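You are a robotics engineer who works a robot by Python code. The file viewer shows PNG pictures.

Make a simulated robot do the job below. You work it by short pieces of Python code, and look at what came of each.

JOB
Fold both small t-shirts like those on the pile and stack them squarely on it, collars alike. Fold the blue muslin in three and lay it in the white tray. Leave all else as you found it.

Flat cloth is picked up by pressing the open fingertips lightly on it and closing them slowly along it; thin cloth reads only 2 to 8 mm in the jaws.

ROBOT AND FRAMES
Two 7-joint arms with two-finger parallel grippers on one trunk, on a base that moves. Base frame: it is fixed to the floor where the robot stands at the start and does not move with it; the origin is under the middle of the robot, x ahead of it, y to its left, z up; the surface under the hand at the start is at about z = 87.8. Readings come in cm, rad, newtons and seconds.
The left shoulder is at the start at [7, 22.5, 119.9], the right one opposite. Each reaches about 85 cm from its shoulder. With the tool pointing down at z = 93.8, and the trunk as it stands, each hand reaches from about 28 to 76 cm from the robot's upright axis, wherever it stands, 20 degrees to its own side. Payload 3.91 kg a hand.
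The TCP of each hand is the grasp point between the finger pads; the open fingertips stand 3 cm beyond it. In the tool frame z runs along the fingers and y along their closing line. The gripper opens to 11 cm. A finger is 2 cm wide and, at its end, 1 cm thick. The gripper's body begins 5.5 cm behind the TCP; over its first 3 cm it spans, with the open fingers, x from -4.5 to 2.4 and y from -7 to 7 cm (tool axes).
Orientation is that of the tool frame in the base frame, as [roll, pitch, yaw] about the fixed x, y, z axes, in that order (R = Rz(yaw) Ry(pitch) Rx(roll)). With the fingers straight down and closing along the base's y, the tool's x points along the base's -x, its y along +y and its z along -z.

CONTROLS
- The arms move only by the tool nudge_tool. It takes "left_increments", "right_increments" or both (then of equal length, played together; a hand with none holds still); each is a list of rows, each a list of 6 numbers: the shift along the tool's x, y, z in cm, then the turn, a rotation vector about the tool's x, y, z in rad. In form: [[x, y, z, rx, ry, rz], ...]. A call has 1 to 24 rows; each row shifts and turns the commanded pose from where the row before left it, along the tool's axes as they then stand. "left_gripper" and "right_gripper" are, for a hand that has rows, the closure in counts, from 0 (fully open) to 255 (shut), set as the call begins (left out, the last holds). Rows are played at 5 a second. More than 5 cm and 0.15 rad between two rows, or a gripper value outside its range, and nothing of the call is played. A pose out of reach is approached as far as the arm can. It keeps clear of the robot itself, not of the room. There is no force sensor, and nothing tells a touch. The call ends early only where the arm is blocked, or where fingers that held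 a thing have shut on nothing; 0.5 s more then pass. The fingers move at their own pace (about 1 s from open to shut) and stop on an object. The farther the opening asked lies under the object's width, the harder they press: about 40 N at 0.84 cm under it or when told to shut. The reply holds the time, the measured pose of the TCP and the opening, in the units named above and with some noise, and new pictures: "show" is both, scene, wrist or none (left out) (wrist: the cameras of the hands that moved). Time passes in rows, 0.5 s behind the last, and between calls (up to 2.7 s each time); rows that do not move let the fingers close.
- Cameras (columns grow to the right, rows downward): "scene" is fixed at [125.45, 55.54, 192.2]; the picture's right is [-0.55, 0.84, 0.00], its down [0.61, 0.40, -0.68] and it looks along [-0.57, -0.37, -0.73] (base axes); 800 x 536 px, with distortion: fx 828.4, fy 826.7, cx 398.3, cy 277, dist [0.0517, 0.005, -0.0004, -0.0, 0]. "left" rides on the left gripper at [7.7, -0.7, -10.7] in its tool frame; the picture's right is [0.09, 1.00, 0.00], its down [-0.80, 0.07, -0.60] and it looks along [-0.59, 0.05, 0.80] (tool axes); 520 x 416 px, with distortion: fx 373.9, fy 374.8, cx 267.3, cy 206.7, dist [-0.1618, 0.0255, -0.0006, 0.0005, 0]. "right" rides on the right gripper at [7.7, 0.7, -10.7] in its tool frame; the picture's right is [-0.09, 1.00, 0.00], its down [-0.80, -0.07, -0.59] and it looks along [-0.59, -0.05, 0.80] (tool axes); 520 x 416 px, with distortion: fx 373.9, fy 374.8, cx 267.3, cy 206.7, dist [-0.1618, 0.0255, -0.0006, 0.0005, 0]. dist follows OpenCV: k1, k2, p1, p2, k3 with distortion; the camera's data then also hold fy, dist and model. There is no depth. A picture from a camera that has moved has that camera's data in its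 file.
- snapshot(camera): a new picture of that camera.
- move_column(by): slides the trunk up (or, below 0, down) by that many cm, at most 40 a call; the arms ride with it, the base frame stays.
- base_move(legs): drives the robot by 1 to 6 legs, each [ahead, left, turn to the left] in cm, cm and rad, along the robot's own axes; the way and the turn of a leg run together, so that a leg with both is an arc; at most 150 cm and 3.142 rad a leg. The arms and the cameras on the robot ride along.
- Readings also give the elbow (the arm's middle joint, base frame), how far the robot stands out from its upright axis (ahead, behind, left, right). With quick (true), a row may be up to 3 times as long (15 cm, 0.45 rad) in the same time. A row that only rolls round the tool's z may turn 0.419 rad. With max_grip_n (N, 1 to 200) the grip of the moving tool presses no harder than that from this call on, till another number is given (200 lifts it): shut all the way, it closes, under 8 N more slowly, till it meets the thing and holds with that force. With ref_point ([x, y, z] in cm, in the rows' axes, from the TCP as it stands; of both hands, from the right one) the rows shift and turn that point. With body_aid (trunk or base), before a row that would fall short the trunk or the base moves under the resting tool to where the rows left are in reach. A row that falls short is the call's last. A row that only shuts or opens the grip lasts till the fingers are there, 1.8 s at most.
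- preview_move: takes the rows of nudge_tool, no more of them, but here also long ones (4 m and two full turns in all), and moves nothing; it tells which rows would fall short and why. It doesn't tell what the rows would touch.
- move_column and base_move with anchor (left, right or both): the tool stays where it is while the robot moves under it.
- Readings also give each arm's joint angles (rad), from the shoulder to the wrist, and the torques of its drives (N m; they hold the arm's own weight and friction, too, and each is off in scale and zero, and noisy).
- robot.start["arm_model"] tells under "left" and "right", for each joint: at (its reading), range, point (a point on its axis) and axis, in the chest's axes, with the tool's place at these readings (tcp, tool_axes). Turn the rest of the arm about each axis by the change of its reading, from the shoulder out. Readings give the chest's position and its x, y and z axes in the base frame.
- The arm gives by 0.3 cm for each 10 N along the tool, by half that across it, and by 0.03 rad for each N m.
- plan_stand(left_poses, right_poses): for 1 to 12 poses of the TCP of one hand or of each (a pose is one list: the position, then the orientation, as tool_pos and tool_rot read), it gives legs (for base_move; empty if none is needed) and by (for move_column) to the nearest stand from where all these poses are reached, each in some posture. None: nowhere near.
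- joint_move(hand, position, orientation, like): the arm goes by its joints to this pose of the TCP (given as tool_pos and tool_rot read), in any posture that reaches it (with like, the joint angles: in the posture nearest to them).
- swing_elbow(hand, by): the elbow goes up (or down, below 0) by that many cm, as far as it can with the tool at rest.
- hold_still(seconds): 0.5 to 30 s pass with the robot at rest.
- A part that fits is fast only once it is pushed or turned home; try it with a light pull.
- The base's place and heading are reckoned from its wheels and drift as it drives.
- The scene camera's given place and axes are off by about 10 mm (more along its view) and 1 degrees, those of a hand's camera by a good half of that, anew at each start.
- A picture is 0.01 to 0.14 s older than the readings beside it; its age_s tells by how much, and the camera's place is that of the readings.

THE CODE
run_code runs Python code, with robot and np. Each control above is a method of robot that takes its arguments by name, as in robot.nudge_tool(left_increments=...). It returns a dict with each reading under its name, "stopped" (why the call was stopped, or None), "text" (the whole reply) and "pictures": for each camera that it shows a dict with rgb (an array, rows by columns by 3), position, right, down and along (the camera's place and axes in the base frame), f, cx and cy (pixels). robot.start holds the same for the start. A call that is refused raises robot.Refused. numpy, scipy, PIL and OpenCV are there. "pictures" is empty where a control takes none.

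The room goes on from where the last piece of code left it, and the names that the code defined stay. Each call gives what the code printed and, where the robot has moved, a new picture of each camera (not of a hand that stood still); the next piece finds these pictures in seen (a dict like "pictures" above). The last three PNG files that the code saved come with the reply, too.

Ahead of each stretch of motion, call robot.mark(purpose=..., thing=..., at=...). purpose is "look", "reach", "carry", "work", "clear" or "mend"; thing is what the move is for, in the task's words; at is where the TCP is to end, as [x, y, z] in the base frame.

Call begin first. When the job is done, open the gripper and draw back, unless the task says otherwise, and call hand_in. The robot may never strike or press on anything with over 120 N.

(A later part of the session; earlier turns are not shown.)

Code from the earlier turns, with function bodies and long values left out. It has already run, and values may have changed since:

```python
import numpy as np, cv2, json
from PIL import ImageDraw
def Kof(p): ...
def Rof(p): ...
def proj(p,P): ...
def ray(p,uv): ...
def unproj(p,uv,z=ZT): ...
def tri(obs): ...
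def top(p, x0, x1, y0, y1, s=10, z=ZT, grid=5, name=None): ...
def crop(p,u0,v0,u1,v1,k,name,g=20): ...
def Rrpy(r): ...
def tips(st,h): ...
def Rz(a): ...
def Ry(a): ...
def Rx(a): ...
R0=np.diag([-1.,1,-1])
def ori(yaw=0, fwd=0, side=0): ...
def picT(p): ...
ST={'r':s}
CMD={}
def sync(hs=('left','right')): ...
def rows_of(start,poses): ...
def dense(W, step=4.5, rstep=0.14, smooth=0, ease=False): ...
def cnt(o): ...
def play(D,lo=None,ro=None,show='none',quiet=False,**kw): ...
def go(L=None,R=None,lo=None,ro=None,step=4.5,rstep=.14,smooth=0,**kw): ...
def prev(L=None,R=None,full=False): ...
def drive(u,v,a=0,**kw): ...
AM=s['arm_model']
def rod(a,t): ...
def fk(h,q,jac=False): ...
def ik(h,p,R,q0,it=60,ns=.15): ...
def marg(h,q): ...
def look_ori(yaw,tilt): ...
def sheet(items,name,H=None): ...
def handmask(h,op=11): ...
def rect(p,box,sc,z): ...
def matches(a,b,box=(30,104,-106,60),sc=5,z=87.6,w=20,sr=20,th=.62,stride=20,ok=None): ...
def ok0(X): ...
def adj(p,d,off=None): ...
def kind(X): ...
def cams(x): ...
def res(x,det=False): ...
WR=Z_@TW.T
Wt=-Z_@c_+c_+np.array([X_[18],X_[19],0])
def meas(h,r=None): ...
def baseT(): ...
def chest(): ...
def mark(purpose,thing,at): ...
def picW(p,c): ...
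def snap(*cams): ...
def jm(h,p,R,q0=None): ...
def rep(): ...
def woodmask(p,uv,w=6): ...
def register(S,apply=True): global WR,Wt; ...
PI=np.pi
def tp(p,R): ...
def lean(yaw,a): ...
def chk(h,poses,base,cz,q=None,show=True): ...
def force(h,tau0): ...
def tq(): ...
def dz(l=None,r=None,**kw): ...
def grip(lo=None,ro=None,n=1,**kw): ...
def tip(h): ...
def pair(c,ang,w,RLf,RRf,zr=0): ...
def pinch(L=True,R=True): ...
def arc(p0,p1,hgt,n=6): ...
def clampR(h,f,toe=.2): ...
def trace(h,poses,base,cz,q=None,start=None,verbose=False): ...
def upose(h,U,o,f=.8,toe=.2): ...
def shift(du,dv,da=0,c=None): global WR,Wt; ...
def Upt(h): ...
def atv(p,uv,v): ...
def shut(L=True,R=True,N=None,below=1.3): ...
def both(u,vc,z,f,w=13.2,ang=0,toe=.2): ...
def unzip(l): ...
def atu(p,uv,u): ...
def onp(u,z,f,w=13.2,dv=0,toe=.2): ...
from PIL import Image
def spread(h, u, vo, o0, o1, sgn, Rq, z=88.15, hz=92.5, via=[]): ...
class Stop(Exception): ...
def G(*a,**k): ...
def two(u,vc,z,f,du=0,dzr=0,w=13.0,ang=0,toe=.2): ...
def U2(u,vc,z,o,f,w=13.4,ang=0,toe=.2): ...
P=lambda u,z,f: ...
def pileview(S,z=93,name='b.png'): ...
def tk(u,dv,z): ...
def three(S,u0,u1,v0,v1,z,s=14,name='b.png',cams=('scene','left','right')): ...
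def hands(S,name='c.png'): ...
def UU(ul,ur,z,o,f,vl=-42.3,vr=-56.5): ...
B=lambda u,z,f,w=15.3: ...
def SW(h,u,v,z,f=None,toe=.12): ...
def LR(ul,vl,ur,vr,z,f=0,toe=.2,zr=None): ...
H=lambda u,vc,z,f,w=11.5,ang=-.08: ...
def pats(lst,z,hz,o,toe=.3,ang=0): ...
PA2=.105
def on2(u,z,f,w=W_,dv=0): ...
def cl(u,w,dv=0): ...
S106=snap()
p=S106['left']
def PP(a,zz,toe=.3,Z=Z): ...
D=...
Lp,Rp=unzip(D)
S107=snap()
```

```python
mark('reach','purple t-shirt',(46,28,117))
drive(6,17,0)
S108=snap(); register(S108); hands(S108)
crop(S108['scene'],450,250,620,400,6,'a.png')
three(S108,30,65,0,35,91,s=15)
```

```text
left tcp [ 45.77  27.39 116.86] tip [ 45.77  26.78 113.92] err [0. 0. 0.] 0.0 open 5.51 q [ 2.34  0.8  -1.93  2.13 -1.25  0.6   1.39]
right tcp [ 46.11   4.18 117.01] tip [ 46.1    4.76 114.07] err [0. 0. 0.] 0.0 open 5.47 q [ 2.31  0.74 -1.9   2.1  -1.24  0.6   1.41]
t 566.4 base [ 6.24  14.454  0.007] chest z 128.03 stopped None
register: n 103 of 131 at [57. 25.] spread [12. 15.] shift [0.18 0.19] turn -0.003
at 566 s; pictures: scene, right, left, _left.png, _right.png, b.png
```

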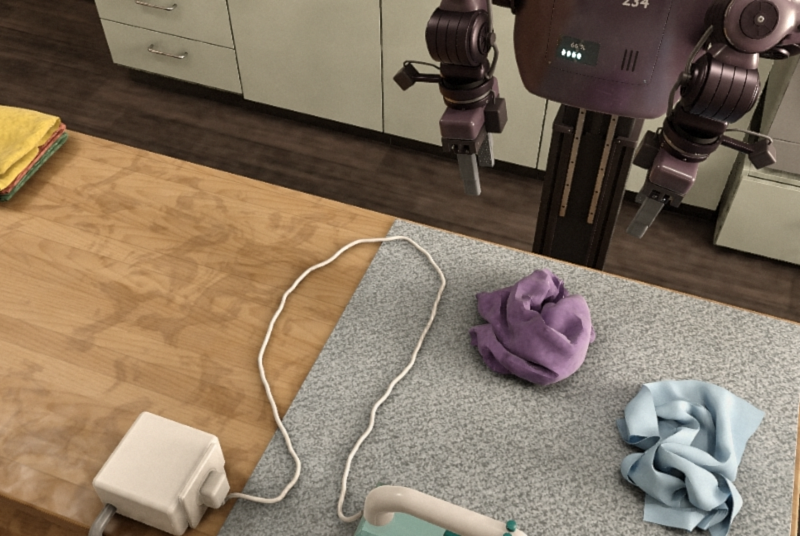

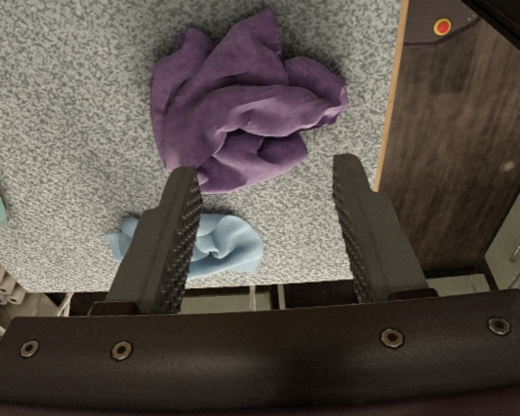

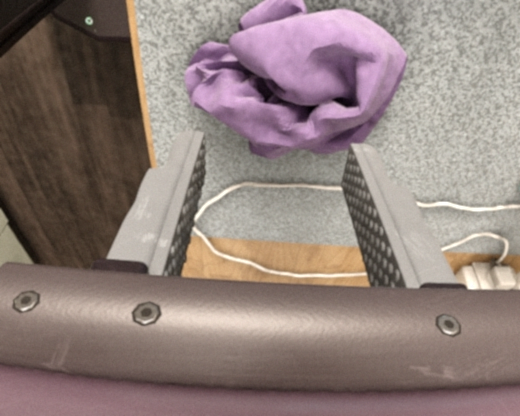

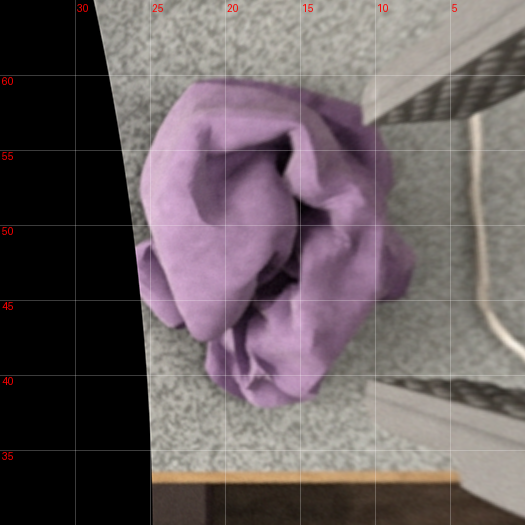

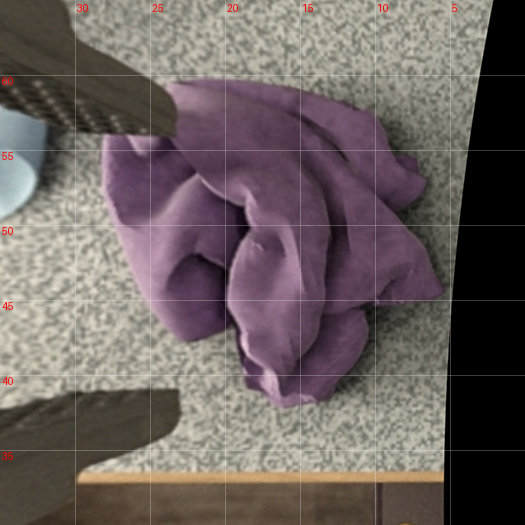

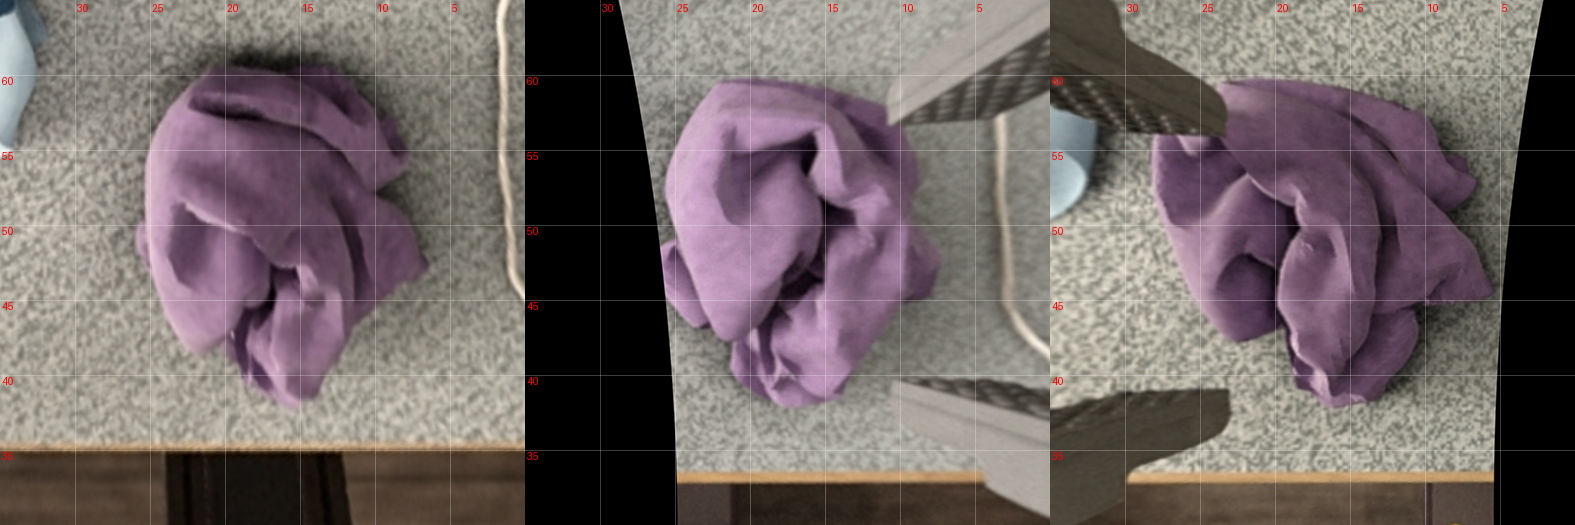

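```python
def avg(c,n=6):
    ims=[robot.snapshot(camera=c)['pictures'][c]['rgb'].astype(np.float32) for _ in range(n)]
    return np.mean(ims,0)
def enh(im,box,k,name,gam=.8,g=20):
    u0,v0,u1,v1=box; a=im[v0:v1,u0:u1].astype(np.float32)
    b=cv2.resize(a,None,fx=k,fy=k,interpolation=cv2.INTER_LANCZOS4)
    bl=cv2.GaussianBlur(b,(0,0),2.2*k); b=b+.9*(b-bl)
    b=(np.clip(b/255,0,1)**gam*255).astype(np.uint8)
    I=Image.fromarray(b);D=ImageDraw.Draw(I,'RGBA')
    if g:
        for u in range(-(-u0//g)*g,u1,g): D.line([((u-u0+.5)*k,0),((u-u0+.5)*k,8)],fill=(255,0,0,255)); D.text(((u-u0+.5)*k+2,8),str(u),fill=(255,0,0,255))
        for v in range(-(-v0//g)*g,v1,g): D.line([(0,(v-v0+.5)*k),(8,(v-v0+.5)*k)],fill=(255,0,0,255)); D.text((10,(v-v0+.5)*k-5),str(v),fill=(255,0,0,255))
    I.save(name)
A={c:avg(c) for c in('scene','left','right')}
enh(A['scene'],(460,255,610,395),6,'a.png'); enh(A['left'],(175,0,420,170),5,'b.png',1.1); enh(A['right'],(135,0,365,205),5,'c.png',.7)
```

```text
at 566 s; pictures: a.png, b.png, c.png
```

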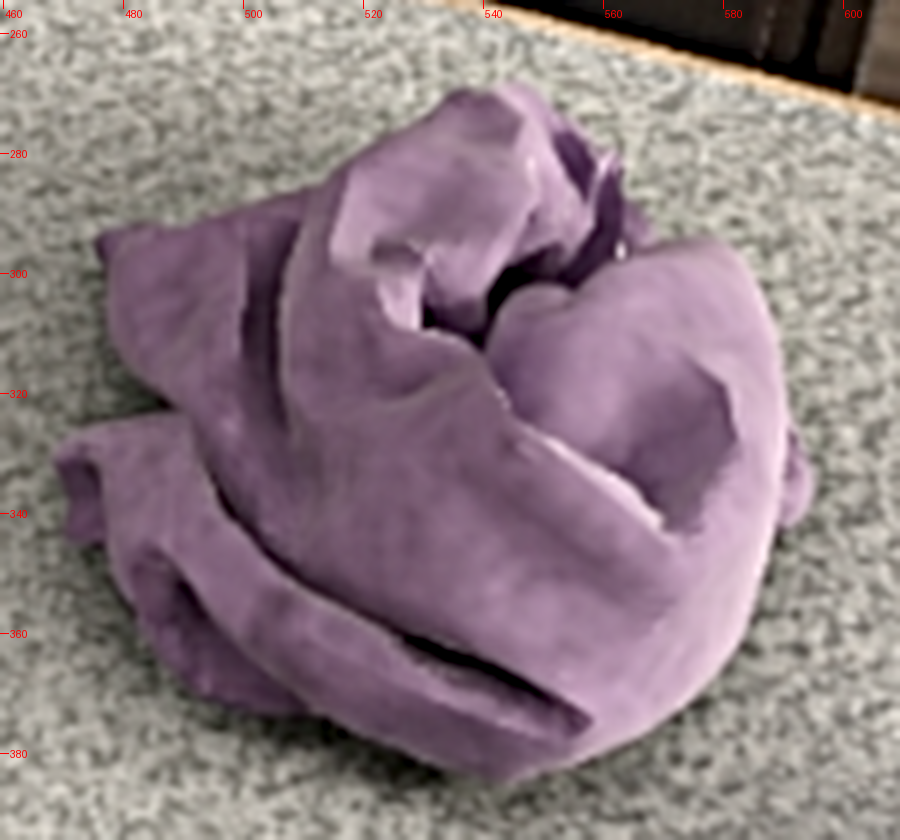

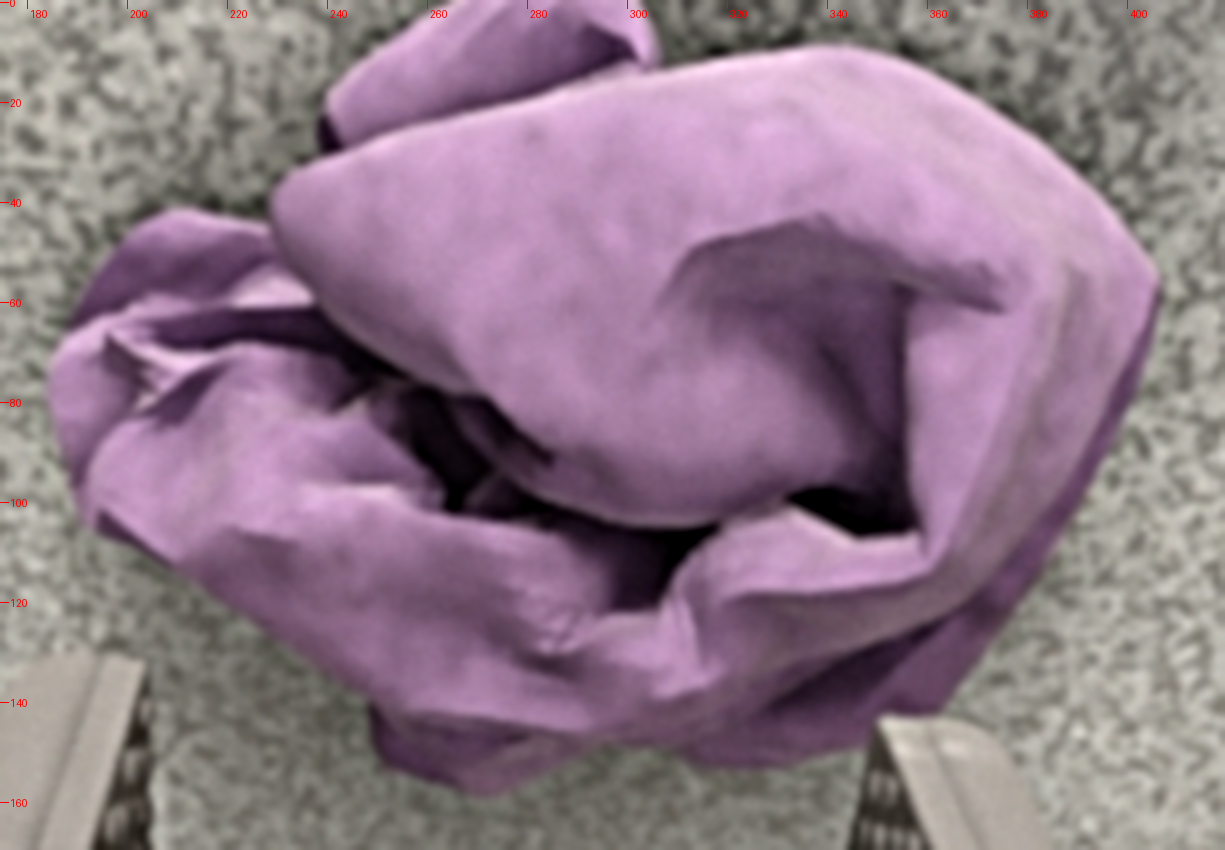

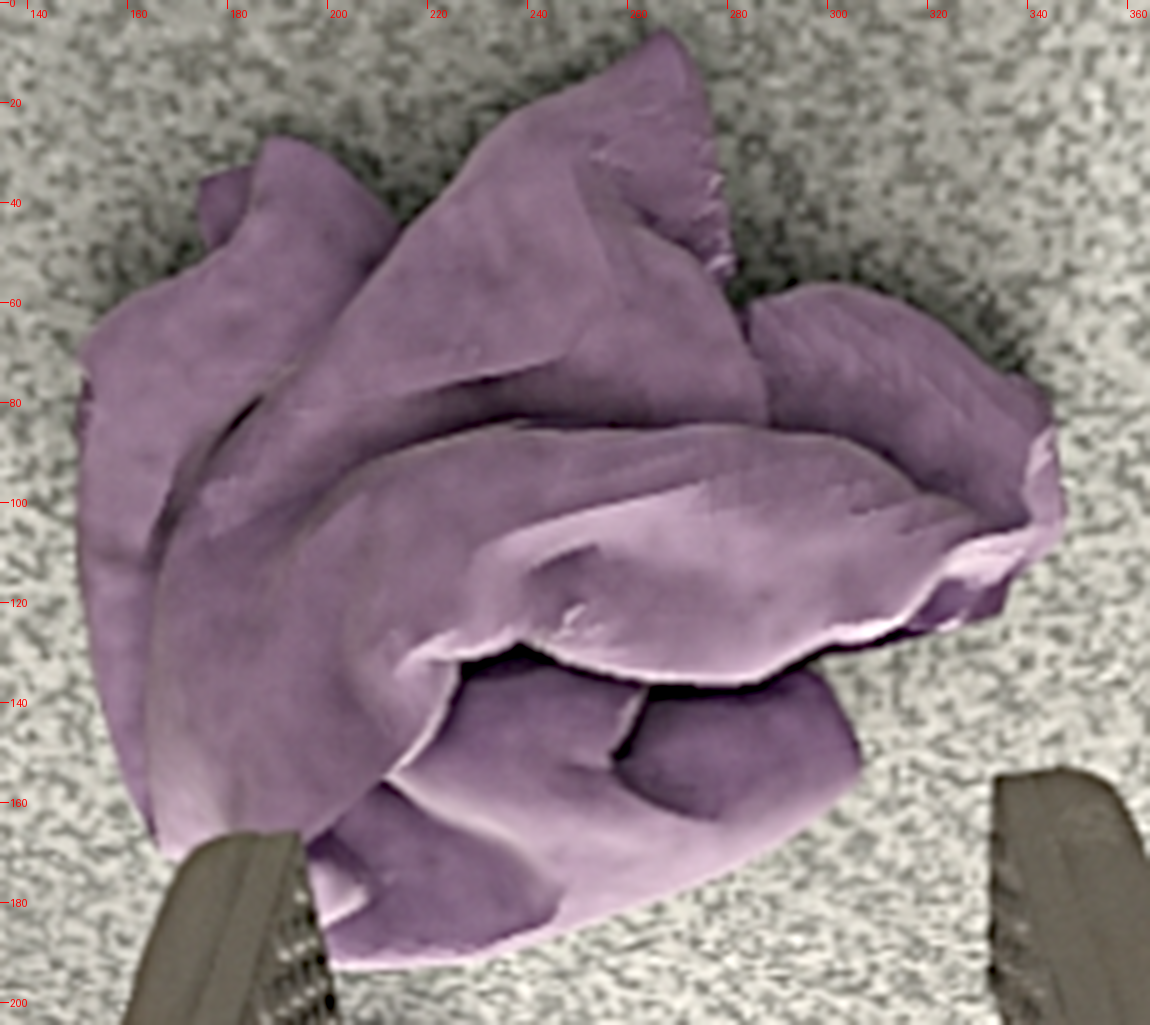

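```python
L_,R_,Sc=S108['left'],S108['right'],S108['scene']
for n,a,b in [('speck',(286,127),(249,123)),('ridge corner',(360,110),(211,155)),('tipnear',(184,75),(346,100)),('near2',(195,100),(320,118)),('corner right',(272,157),(267,7)),('dent',(310,135),(218,131))]:
    X,e=tri([(L_,a),(R_,b)]); print(n,X.round(1),np.round(e,2),proj(Sc,X).round(0))
for z in (90,100,110,120,130):
    print(z,[proj(Sc,(45,v,z)).round(0).tolist()[0] for v in(-60,-45,-30,0,17)])
print(Sc['position'],WR.round(3),Wt.round(2))
print({h:(AM[h]['lim'].round(2).tolist()) for h in AM})
```

```text
speck [48.3 15.  95. ] [0.12 0.12] [[529. 297.]]
ridge corner [53.6 18.4 95.8] [1.21 1.21] [[543. 326.]]
tipnear [37.6 16.7 89.5] [0.09 0.09] [[552. 276.]]
near2 [40.2 16.3 93.4] [0.88 0.88] [[549. 270.]]
corner right [46.8  6.1 89.3] [1.15 1.15] [[474. 298.]]
dent [51. 15. 96.] [0.2 0.2] [[525. 305.]]
90 [[129.0, 190.0], [202.0, 210.0], [278.0, 232.0], [442.0, 278.0], [543.0, 306.0]]
100 [[114.0, 146.0], [191.0, 167.0], [271.0, 188.0], [444.0, 235.0], [552.0, 263.0]]
110 [[98.0, 97.0], [179.0, 118.0], [264.0, 140.0], [447.0, 186.0], [561.0, 215.0]]
120 [[80.0, 42.0], [166.0, 63.0], [255.0, 85.0], [450.0, 131.0], [572.0, 159.0]]
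130 [[59.0, -20.0], [150.0, 1.0], [246.0, 22.0], [454.0, 68.0], [585.0, 96.0]]
[132.95861435  26.58917302 190.54375095] [[ 0.967  0.255  0.   ]
 [-0.255  0.967  0.   ]
 [ 0.     0.     1.   ]] [ 2.13 -0.13  0.  ]
{'left': [[-1.15, 2.97], [-0.4, 2.57], [-2.57, 2.57], [0.03, 2.51], [-1.47, 1.47], [-2.01, 2.01], [-3.0, 3.0]], 'right': [[-1.15, 2.97], [-0.4, 2.57], [-2.57, 2.57], [0.03, 2.51], [-1.47, 1.47], [-2.01, 2.01], [-3.0, 3.0]]}
at 566 s; pictures: none, as the robot has not moved
```

```python
Ra=lean(-PI-.05,0); g=np.array([47,14.6,92.3])
Rm=Rz(-PI*1.25)@R0
path=[tp((46.5,10,108),Rm),tp(g+[0,0,7],Ra),tp(g,Ra)]
up=[tp(g+[0,0,8],Ra),tp((47,10,118),lean(-PI,.3)),tp((48,6,132),lean(-PI,.7)),tp((49,4,141),lean(-PI,.95))]
r=prev(R=path+up)
Lp=[tp((45,36,114),clampR('left',0,.45))]
r=prev(L=Lp)
```

```text
every row is in reach
every row is in reach
at 566 s; pictures: scene
```

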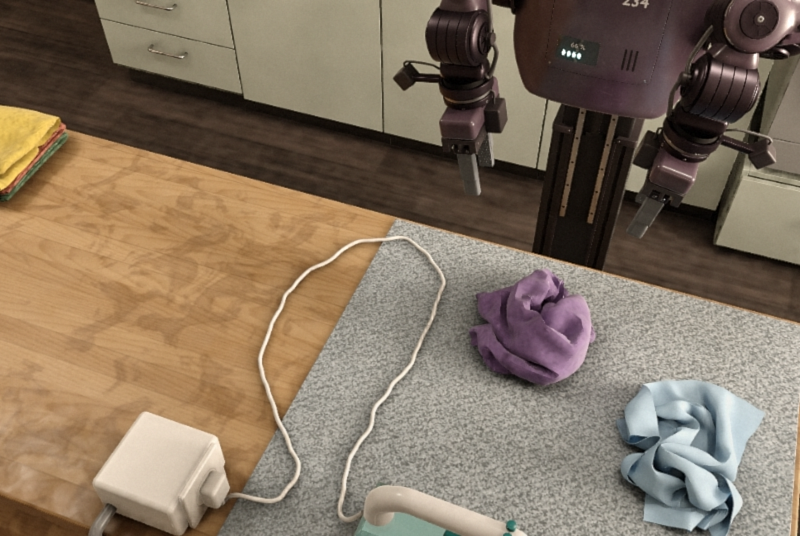

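```python
mark('reach','purple t-shirt',g+[0,0,3])
G(L=Lp*3,R=path,ro=5.6,step=4,smooth=1)
shut(L=False,N=25,below=0.1)
assert ST['r']['right_opening']>.15
mark('carry','purple t-shirt',(47,10,143))
up=[tp(g+[0,0,8],Ra),tp((47.5,14,118),lean(-PI,.3)),tp((48,12,132),lean(-PI,.7)),tp((49,10,142),lean(-PI,.95))]
G(R=up,smooth=1); rep()
S109=snap(); hands(S109)
```

```text
left tcp [ 45.09  37.13 116.74] tip [ 45.09  35.82 114.04] err [ 0.09 -0.18  0.04] 0.002 open 5.51 q [ 2.37  1.27 -2.    2.15 -1.35  0.65  0.99]
right tcp [47.16 14.54 95.27] tip [47.15 14.53 92.27] err [ 0.16 -0.06 -0.03] 0.004 open 0.58 q [ 1.98  0.08 -2.23  1.82 -0.88  0.25  0.18]
t 573.7 base [ 6.39  14.768  0.004] chest z 128.03 stopped None
!! None ["right hand out of reach, approached as far as the arm can: row 11 (row 11: the arm would meet the robot's body; short by 1.5 cm and 0.035 rad)", "right joints allow a turn about the tool's z of: [0.175, -2.967]", 'trunk travel left (down, up): [-77.5, 16.5]']
left tcp [ 45.09  37.11 116.75] tip [ 45.09  35.81 114.05] err [ 0.09 -0.19  0.05] 0.002 open 5.51 q [ 2.37  1.27 -2.    2.14 -1.35  0.65  0.99]
right tcp [ 46.47  10.04 142.21] tip [ 48.84  10.04 140.37] err [-0.09  0.04 -1.54] 0.039 open 0.58 q [ 2.96  0.43 -1.77  2.02 -1.39  0.4   0.02]
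t 577.0 base [ 6.39  14.768  0.004] chest z 128.05 stopped None
Traceback (most recent call last):
  File "code165", line 8, in <module>
    G(R=up,smooth=1); rep()
    ~^^^^^^^^^^^^^^^
  File "code93", line 4, in G
    if not go(*a,**k): raise Stop('move ended early')
                       ^^^^^^^^^^^^^^^^^^^^^^^^^^^^^^
Stop: move ended early
at 577 s; pictures: scene, right, left
```

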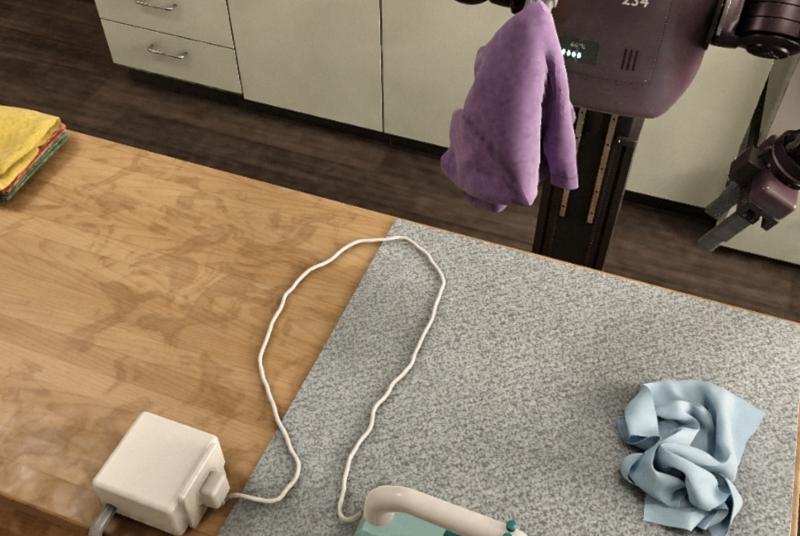

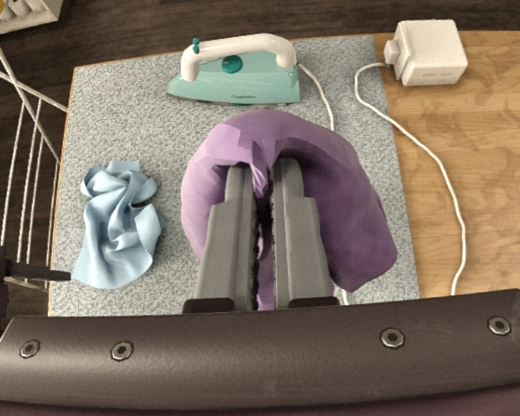

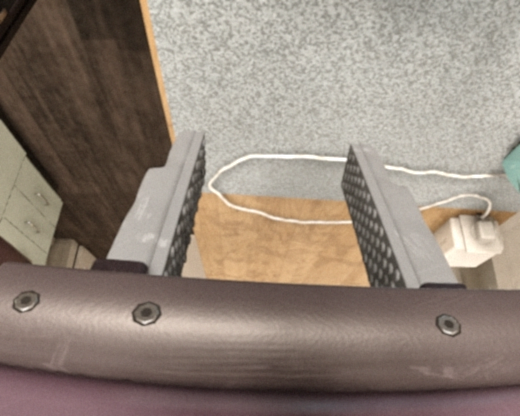

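```python
S109=snap()
A={c:avg(c,4) for c in('scene','right')}
enh(A['scene'],(420,0,610,225),5,'a.png'); enh(A['right'],(160,90,420,320),4,'c.png',.7)
for uv in[(500,210),(533,203),(572,188),(443,160),(457,112)]: print(uv,atu(S109['scene'],uv,49),atu(S109['scene'],uv,55))
```

```text
(500, 210) [[ 49.     9.05 111.75]] [[ 55.    10.31 117.38]]
(533, 203) [[ 49.    13.42 114.5 ]] [[ 55.    14.36 119.93]]
(572, 188) [[ 49.    18.11 118.66]] [[ 55.    18.71 123.8 ]]
(443, 160) [[ 49.     0.42 118.11]] [[ 55.     2.29 123.29]]
(457, 112) [[ 49.     1.96 126.44]] [[ 55.     3.72 131.02]]
at 579 s; pictures: a.png, c.png
```

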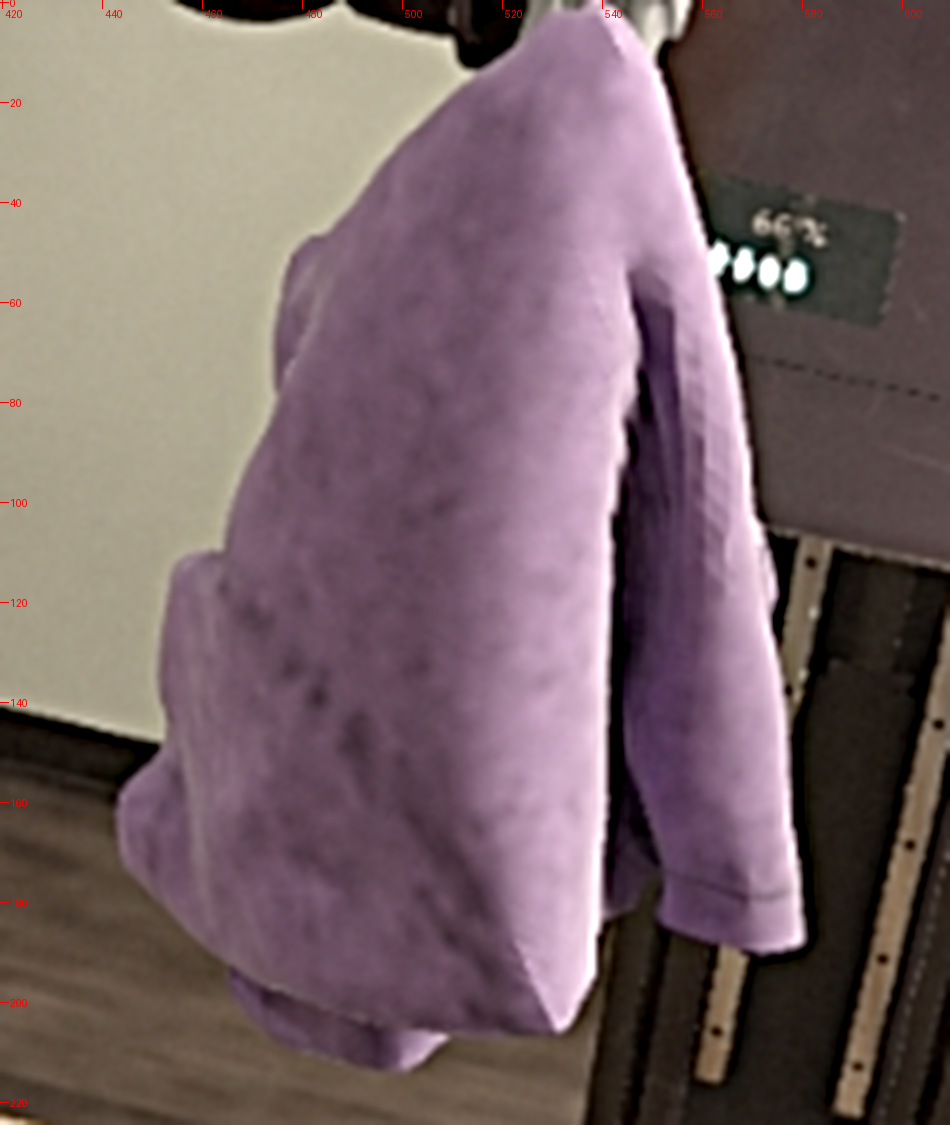

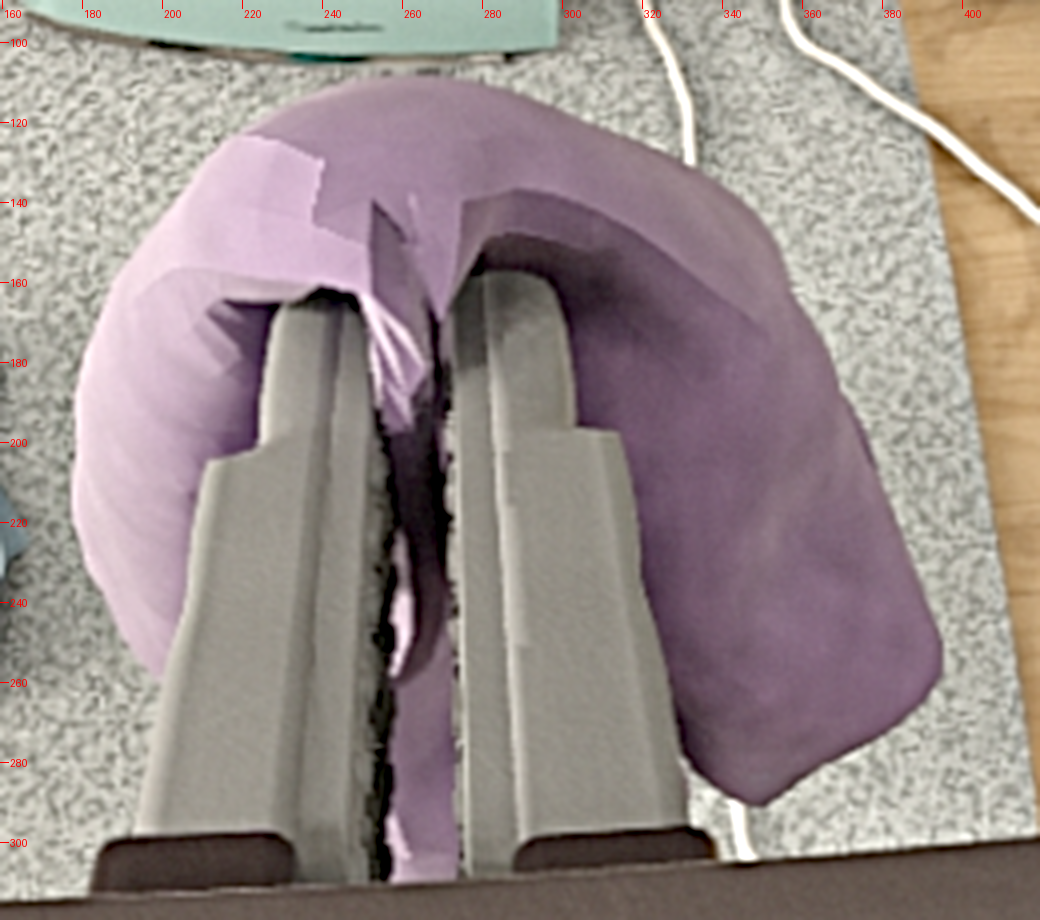

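```python
mark('reach','purple t-shirt',(47,35,121))
Lp=[tp((46,33,118.5),clampR('left',0,1.0))]
r=prev(L=Lp)
if 'every row' in r['text']:
    G(L=Lp,lo=7); rep()
S110=snap(); A={c:avg(c,4) for c in('scene','left')}
enh(A['scene'],(420,0,610,225),4,'a.png'); enh(A['left'][::-1,::-1],(0,60,520,416),3,'c.png',1.0)
```

```text
every row is in reach
left tcp [ 46.03  35.36 120.13] tip [ 46.01  32.83 118.51] err [ 0.03 -0.17  0.01] 0.006 open 7.0 q [ 2.22  1.51 -1.96  2.09 -0.96  0.91  1.01]
right tcp [ 46.47  10.05 142.21] tip [ 48.84  10.05 140.37] err [0.   0.01 0.  ] 0.002 open 0.58 q [ 2.96  0.43 -1.77  2.02 -1.39  0.4   0.02]
t 581.2 base [ 6.39  14.768  0.004] chest z 128.05 stopped None
at 582 s; pictures: scene, left, a.png, c.png
```

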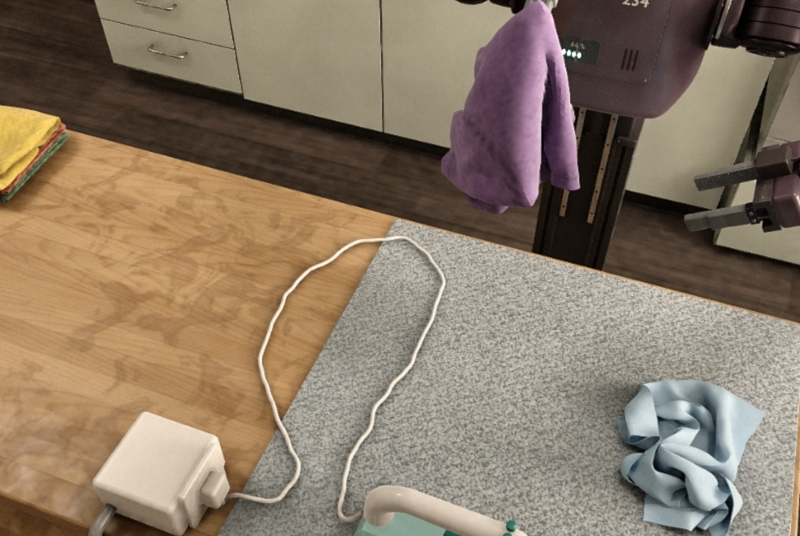

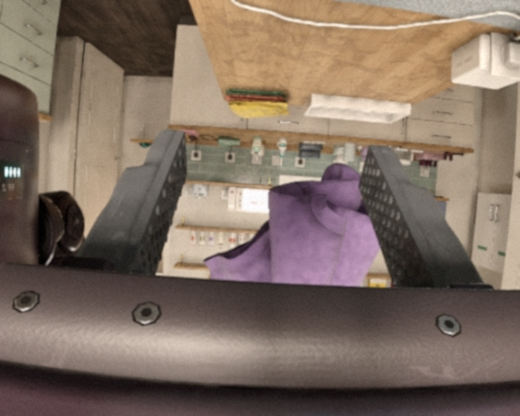

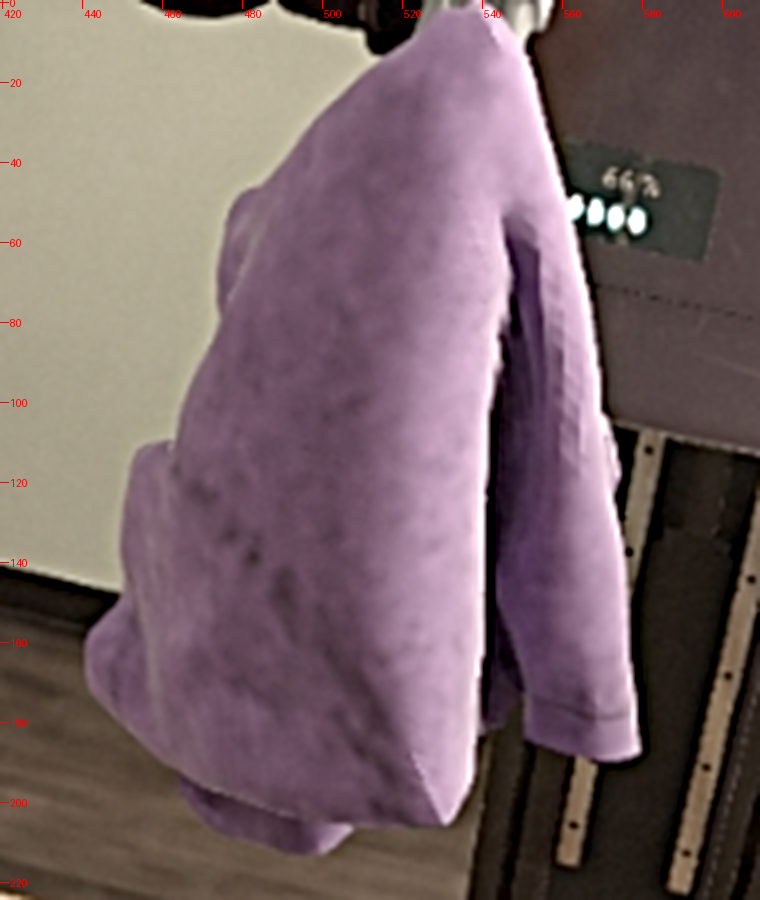

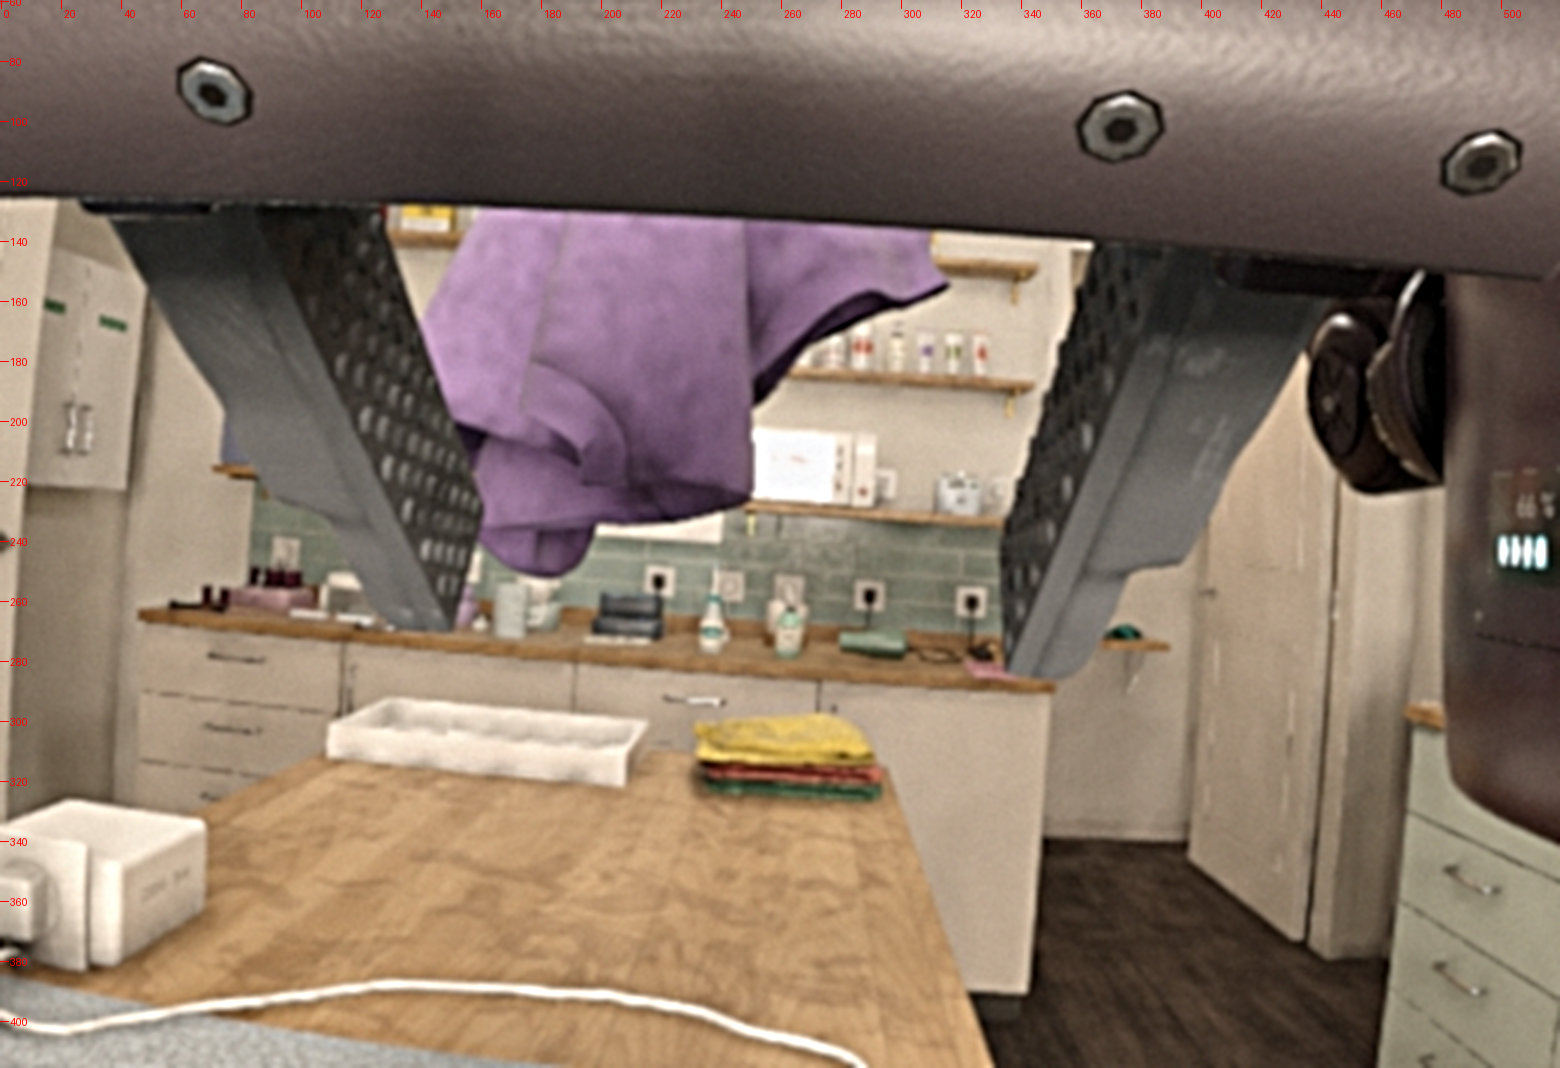

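```python
L_,Sc=S110['left'],S110['scene']
for n,a,b in [('collar tip',(343,234),(551,176)),('collar low',(320,194),(575,188)),('lobe',(340,165),(497,211)),('near corner',(270,189),(537,180))]:
    X,e=tri([(L_,a),(Sc,b)]); print(n,X.round(1),np.round(e,2))
for v in(0,5,10,15,18): print(v,atv(L_,(204,261),v),proj(Sc,atv(L_,(204,261),v)).round(0),atv(L_,(343,234),v),proj(Sc,atv(L_,(343,234),v)).round(0))
enh(A['left'],(180,140,400,300),6,'c.png',1.0)
```

```text
collar tip [ 53.4  15.8 123.5] [0.05 0.05]
collar low [ 50.6  18.6 120.1] [0.06 0.06]
lobe [ 54.4   9.8 116.9] [0.29 0.29]
near corner [ 47.7  13.3 119. ] [1.18 1.18]
0 [[ 39.7    0.   129.93]] [[467.  47.]] [[ 57.55   0.   125.4 ]] [[419. 155.]]
5 [[ 40.27   5.   128.83]] [[501.  64.]] [[ 56.25   5.   124.77]] [[461. 162.]]
10 [[ 40.85  10.   127.73]] [[536.  82.]] [[ 54.95  10.   124.14]] [[503. 169.]]
15 [[ 41.42  15.   126.62]] [[572.  99.]] [[ 53.65  15.   123.52]] [[544. 176.]]
18 [[ 41.76  18.   125.96]] [[593. 110.]] [[ 52.87  18.   123.14]] [[570. 180.]]
at 582 s; pictures: c.png
```

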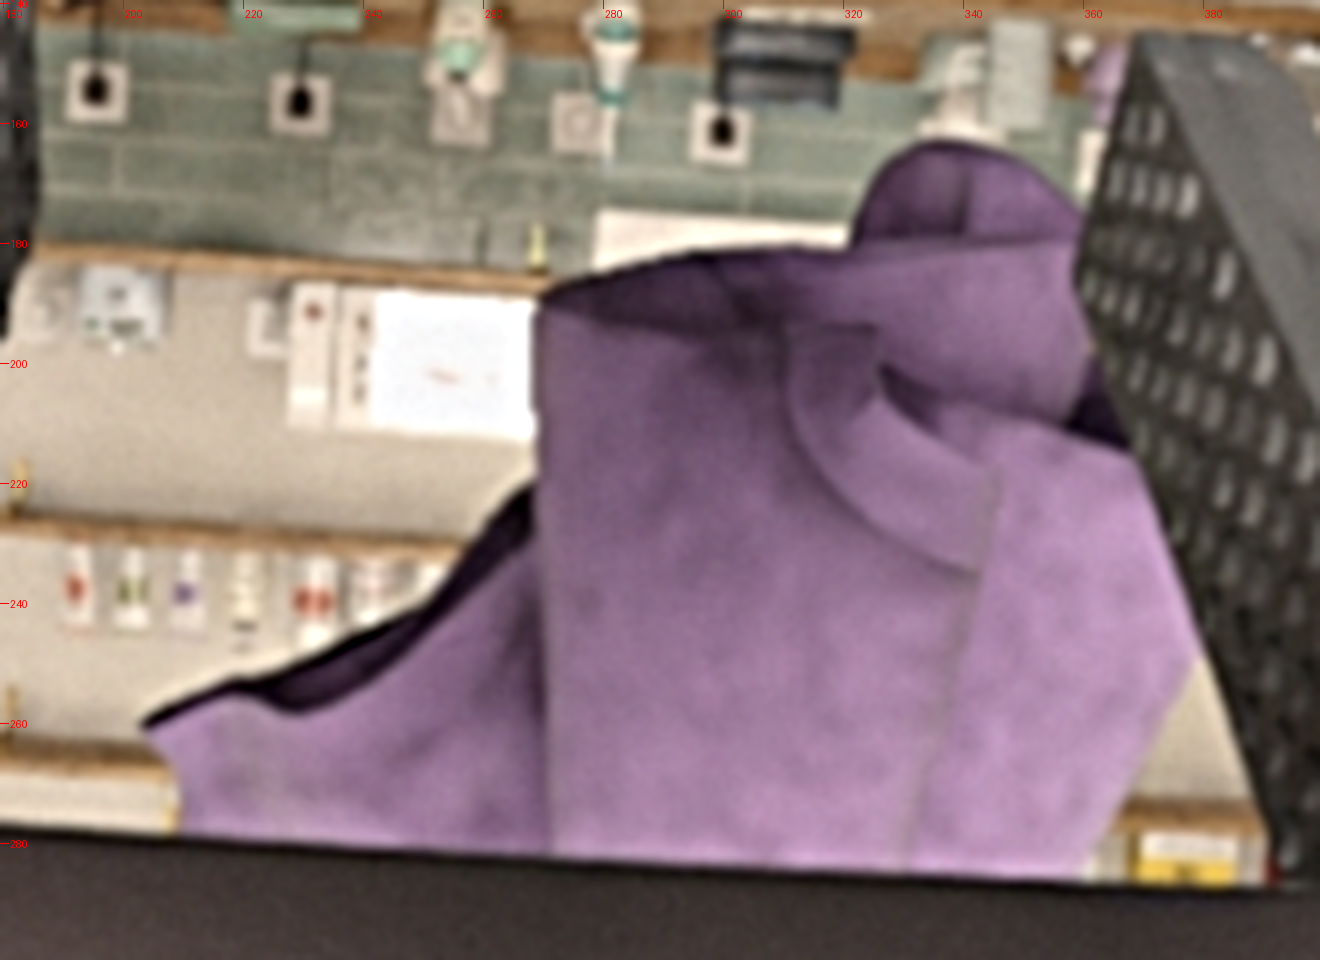

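```python
mark('work','purple t-shirt',(48,6,140))
hi=tp((50,7,138.5),lean(-PI,.92)); lo_=tp((50,7,125),lean(-PI,.55))
seq=[lo_,lo_,hi,hi,lo_,lo_,hi,hi,hi,hi]
r=prev(R=seq[:4])
if 'every row' in r['text']:
    print([np.round([np.linalg.norm(x[:3]),np.linalg.norm(x[3:])],2).tolist() for x in np.array(rows_of(CMD['right'],seq))[:3]])
    seq=[tp((49.7,7.8,128),lean(-PI,.62))]+seq[1:]
    play({'right':seq},quick=True)
S111=snap(); A={c:avg(c,3) for c in('scene','left')}
enh(A['scene'],(400,0,620,290),4,'a.png'); enh(A['left'][::-1,::-1],(0,60,520,416),3,'c.png',1.0)
```

```text
every row is in reach
[[15.09, 0.36], [0.0, 0.0], [12.79, 0.37]]
left tcp [ 45.99  35.36 120.14] tip [ 45.99  32.83 118.51] err [-0.01 -0.17  0.02] 0.005 open 7.0 q [ 2.22  1.51 -1.96  2.09 -0.96  0.91  1.01]
right tcp [ 47.61   7.09 140.35] tip [ 49.99   7.08 138.53] err [-0.01  0.09  0.03] 0.003 open 0.58 q [ 2.94  0.52 -1.81  2.11 -1.37  0.33  0.  ]
t 584.5 base [ 6.381 14.771  0.004] chest z 128.03 stopped None
at 587 s; pictures: scene, right, a.png, c.png
```

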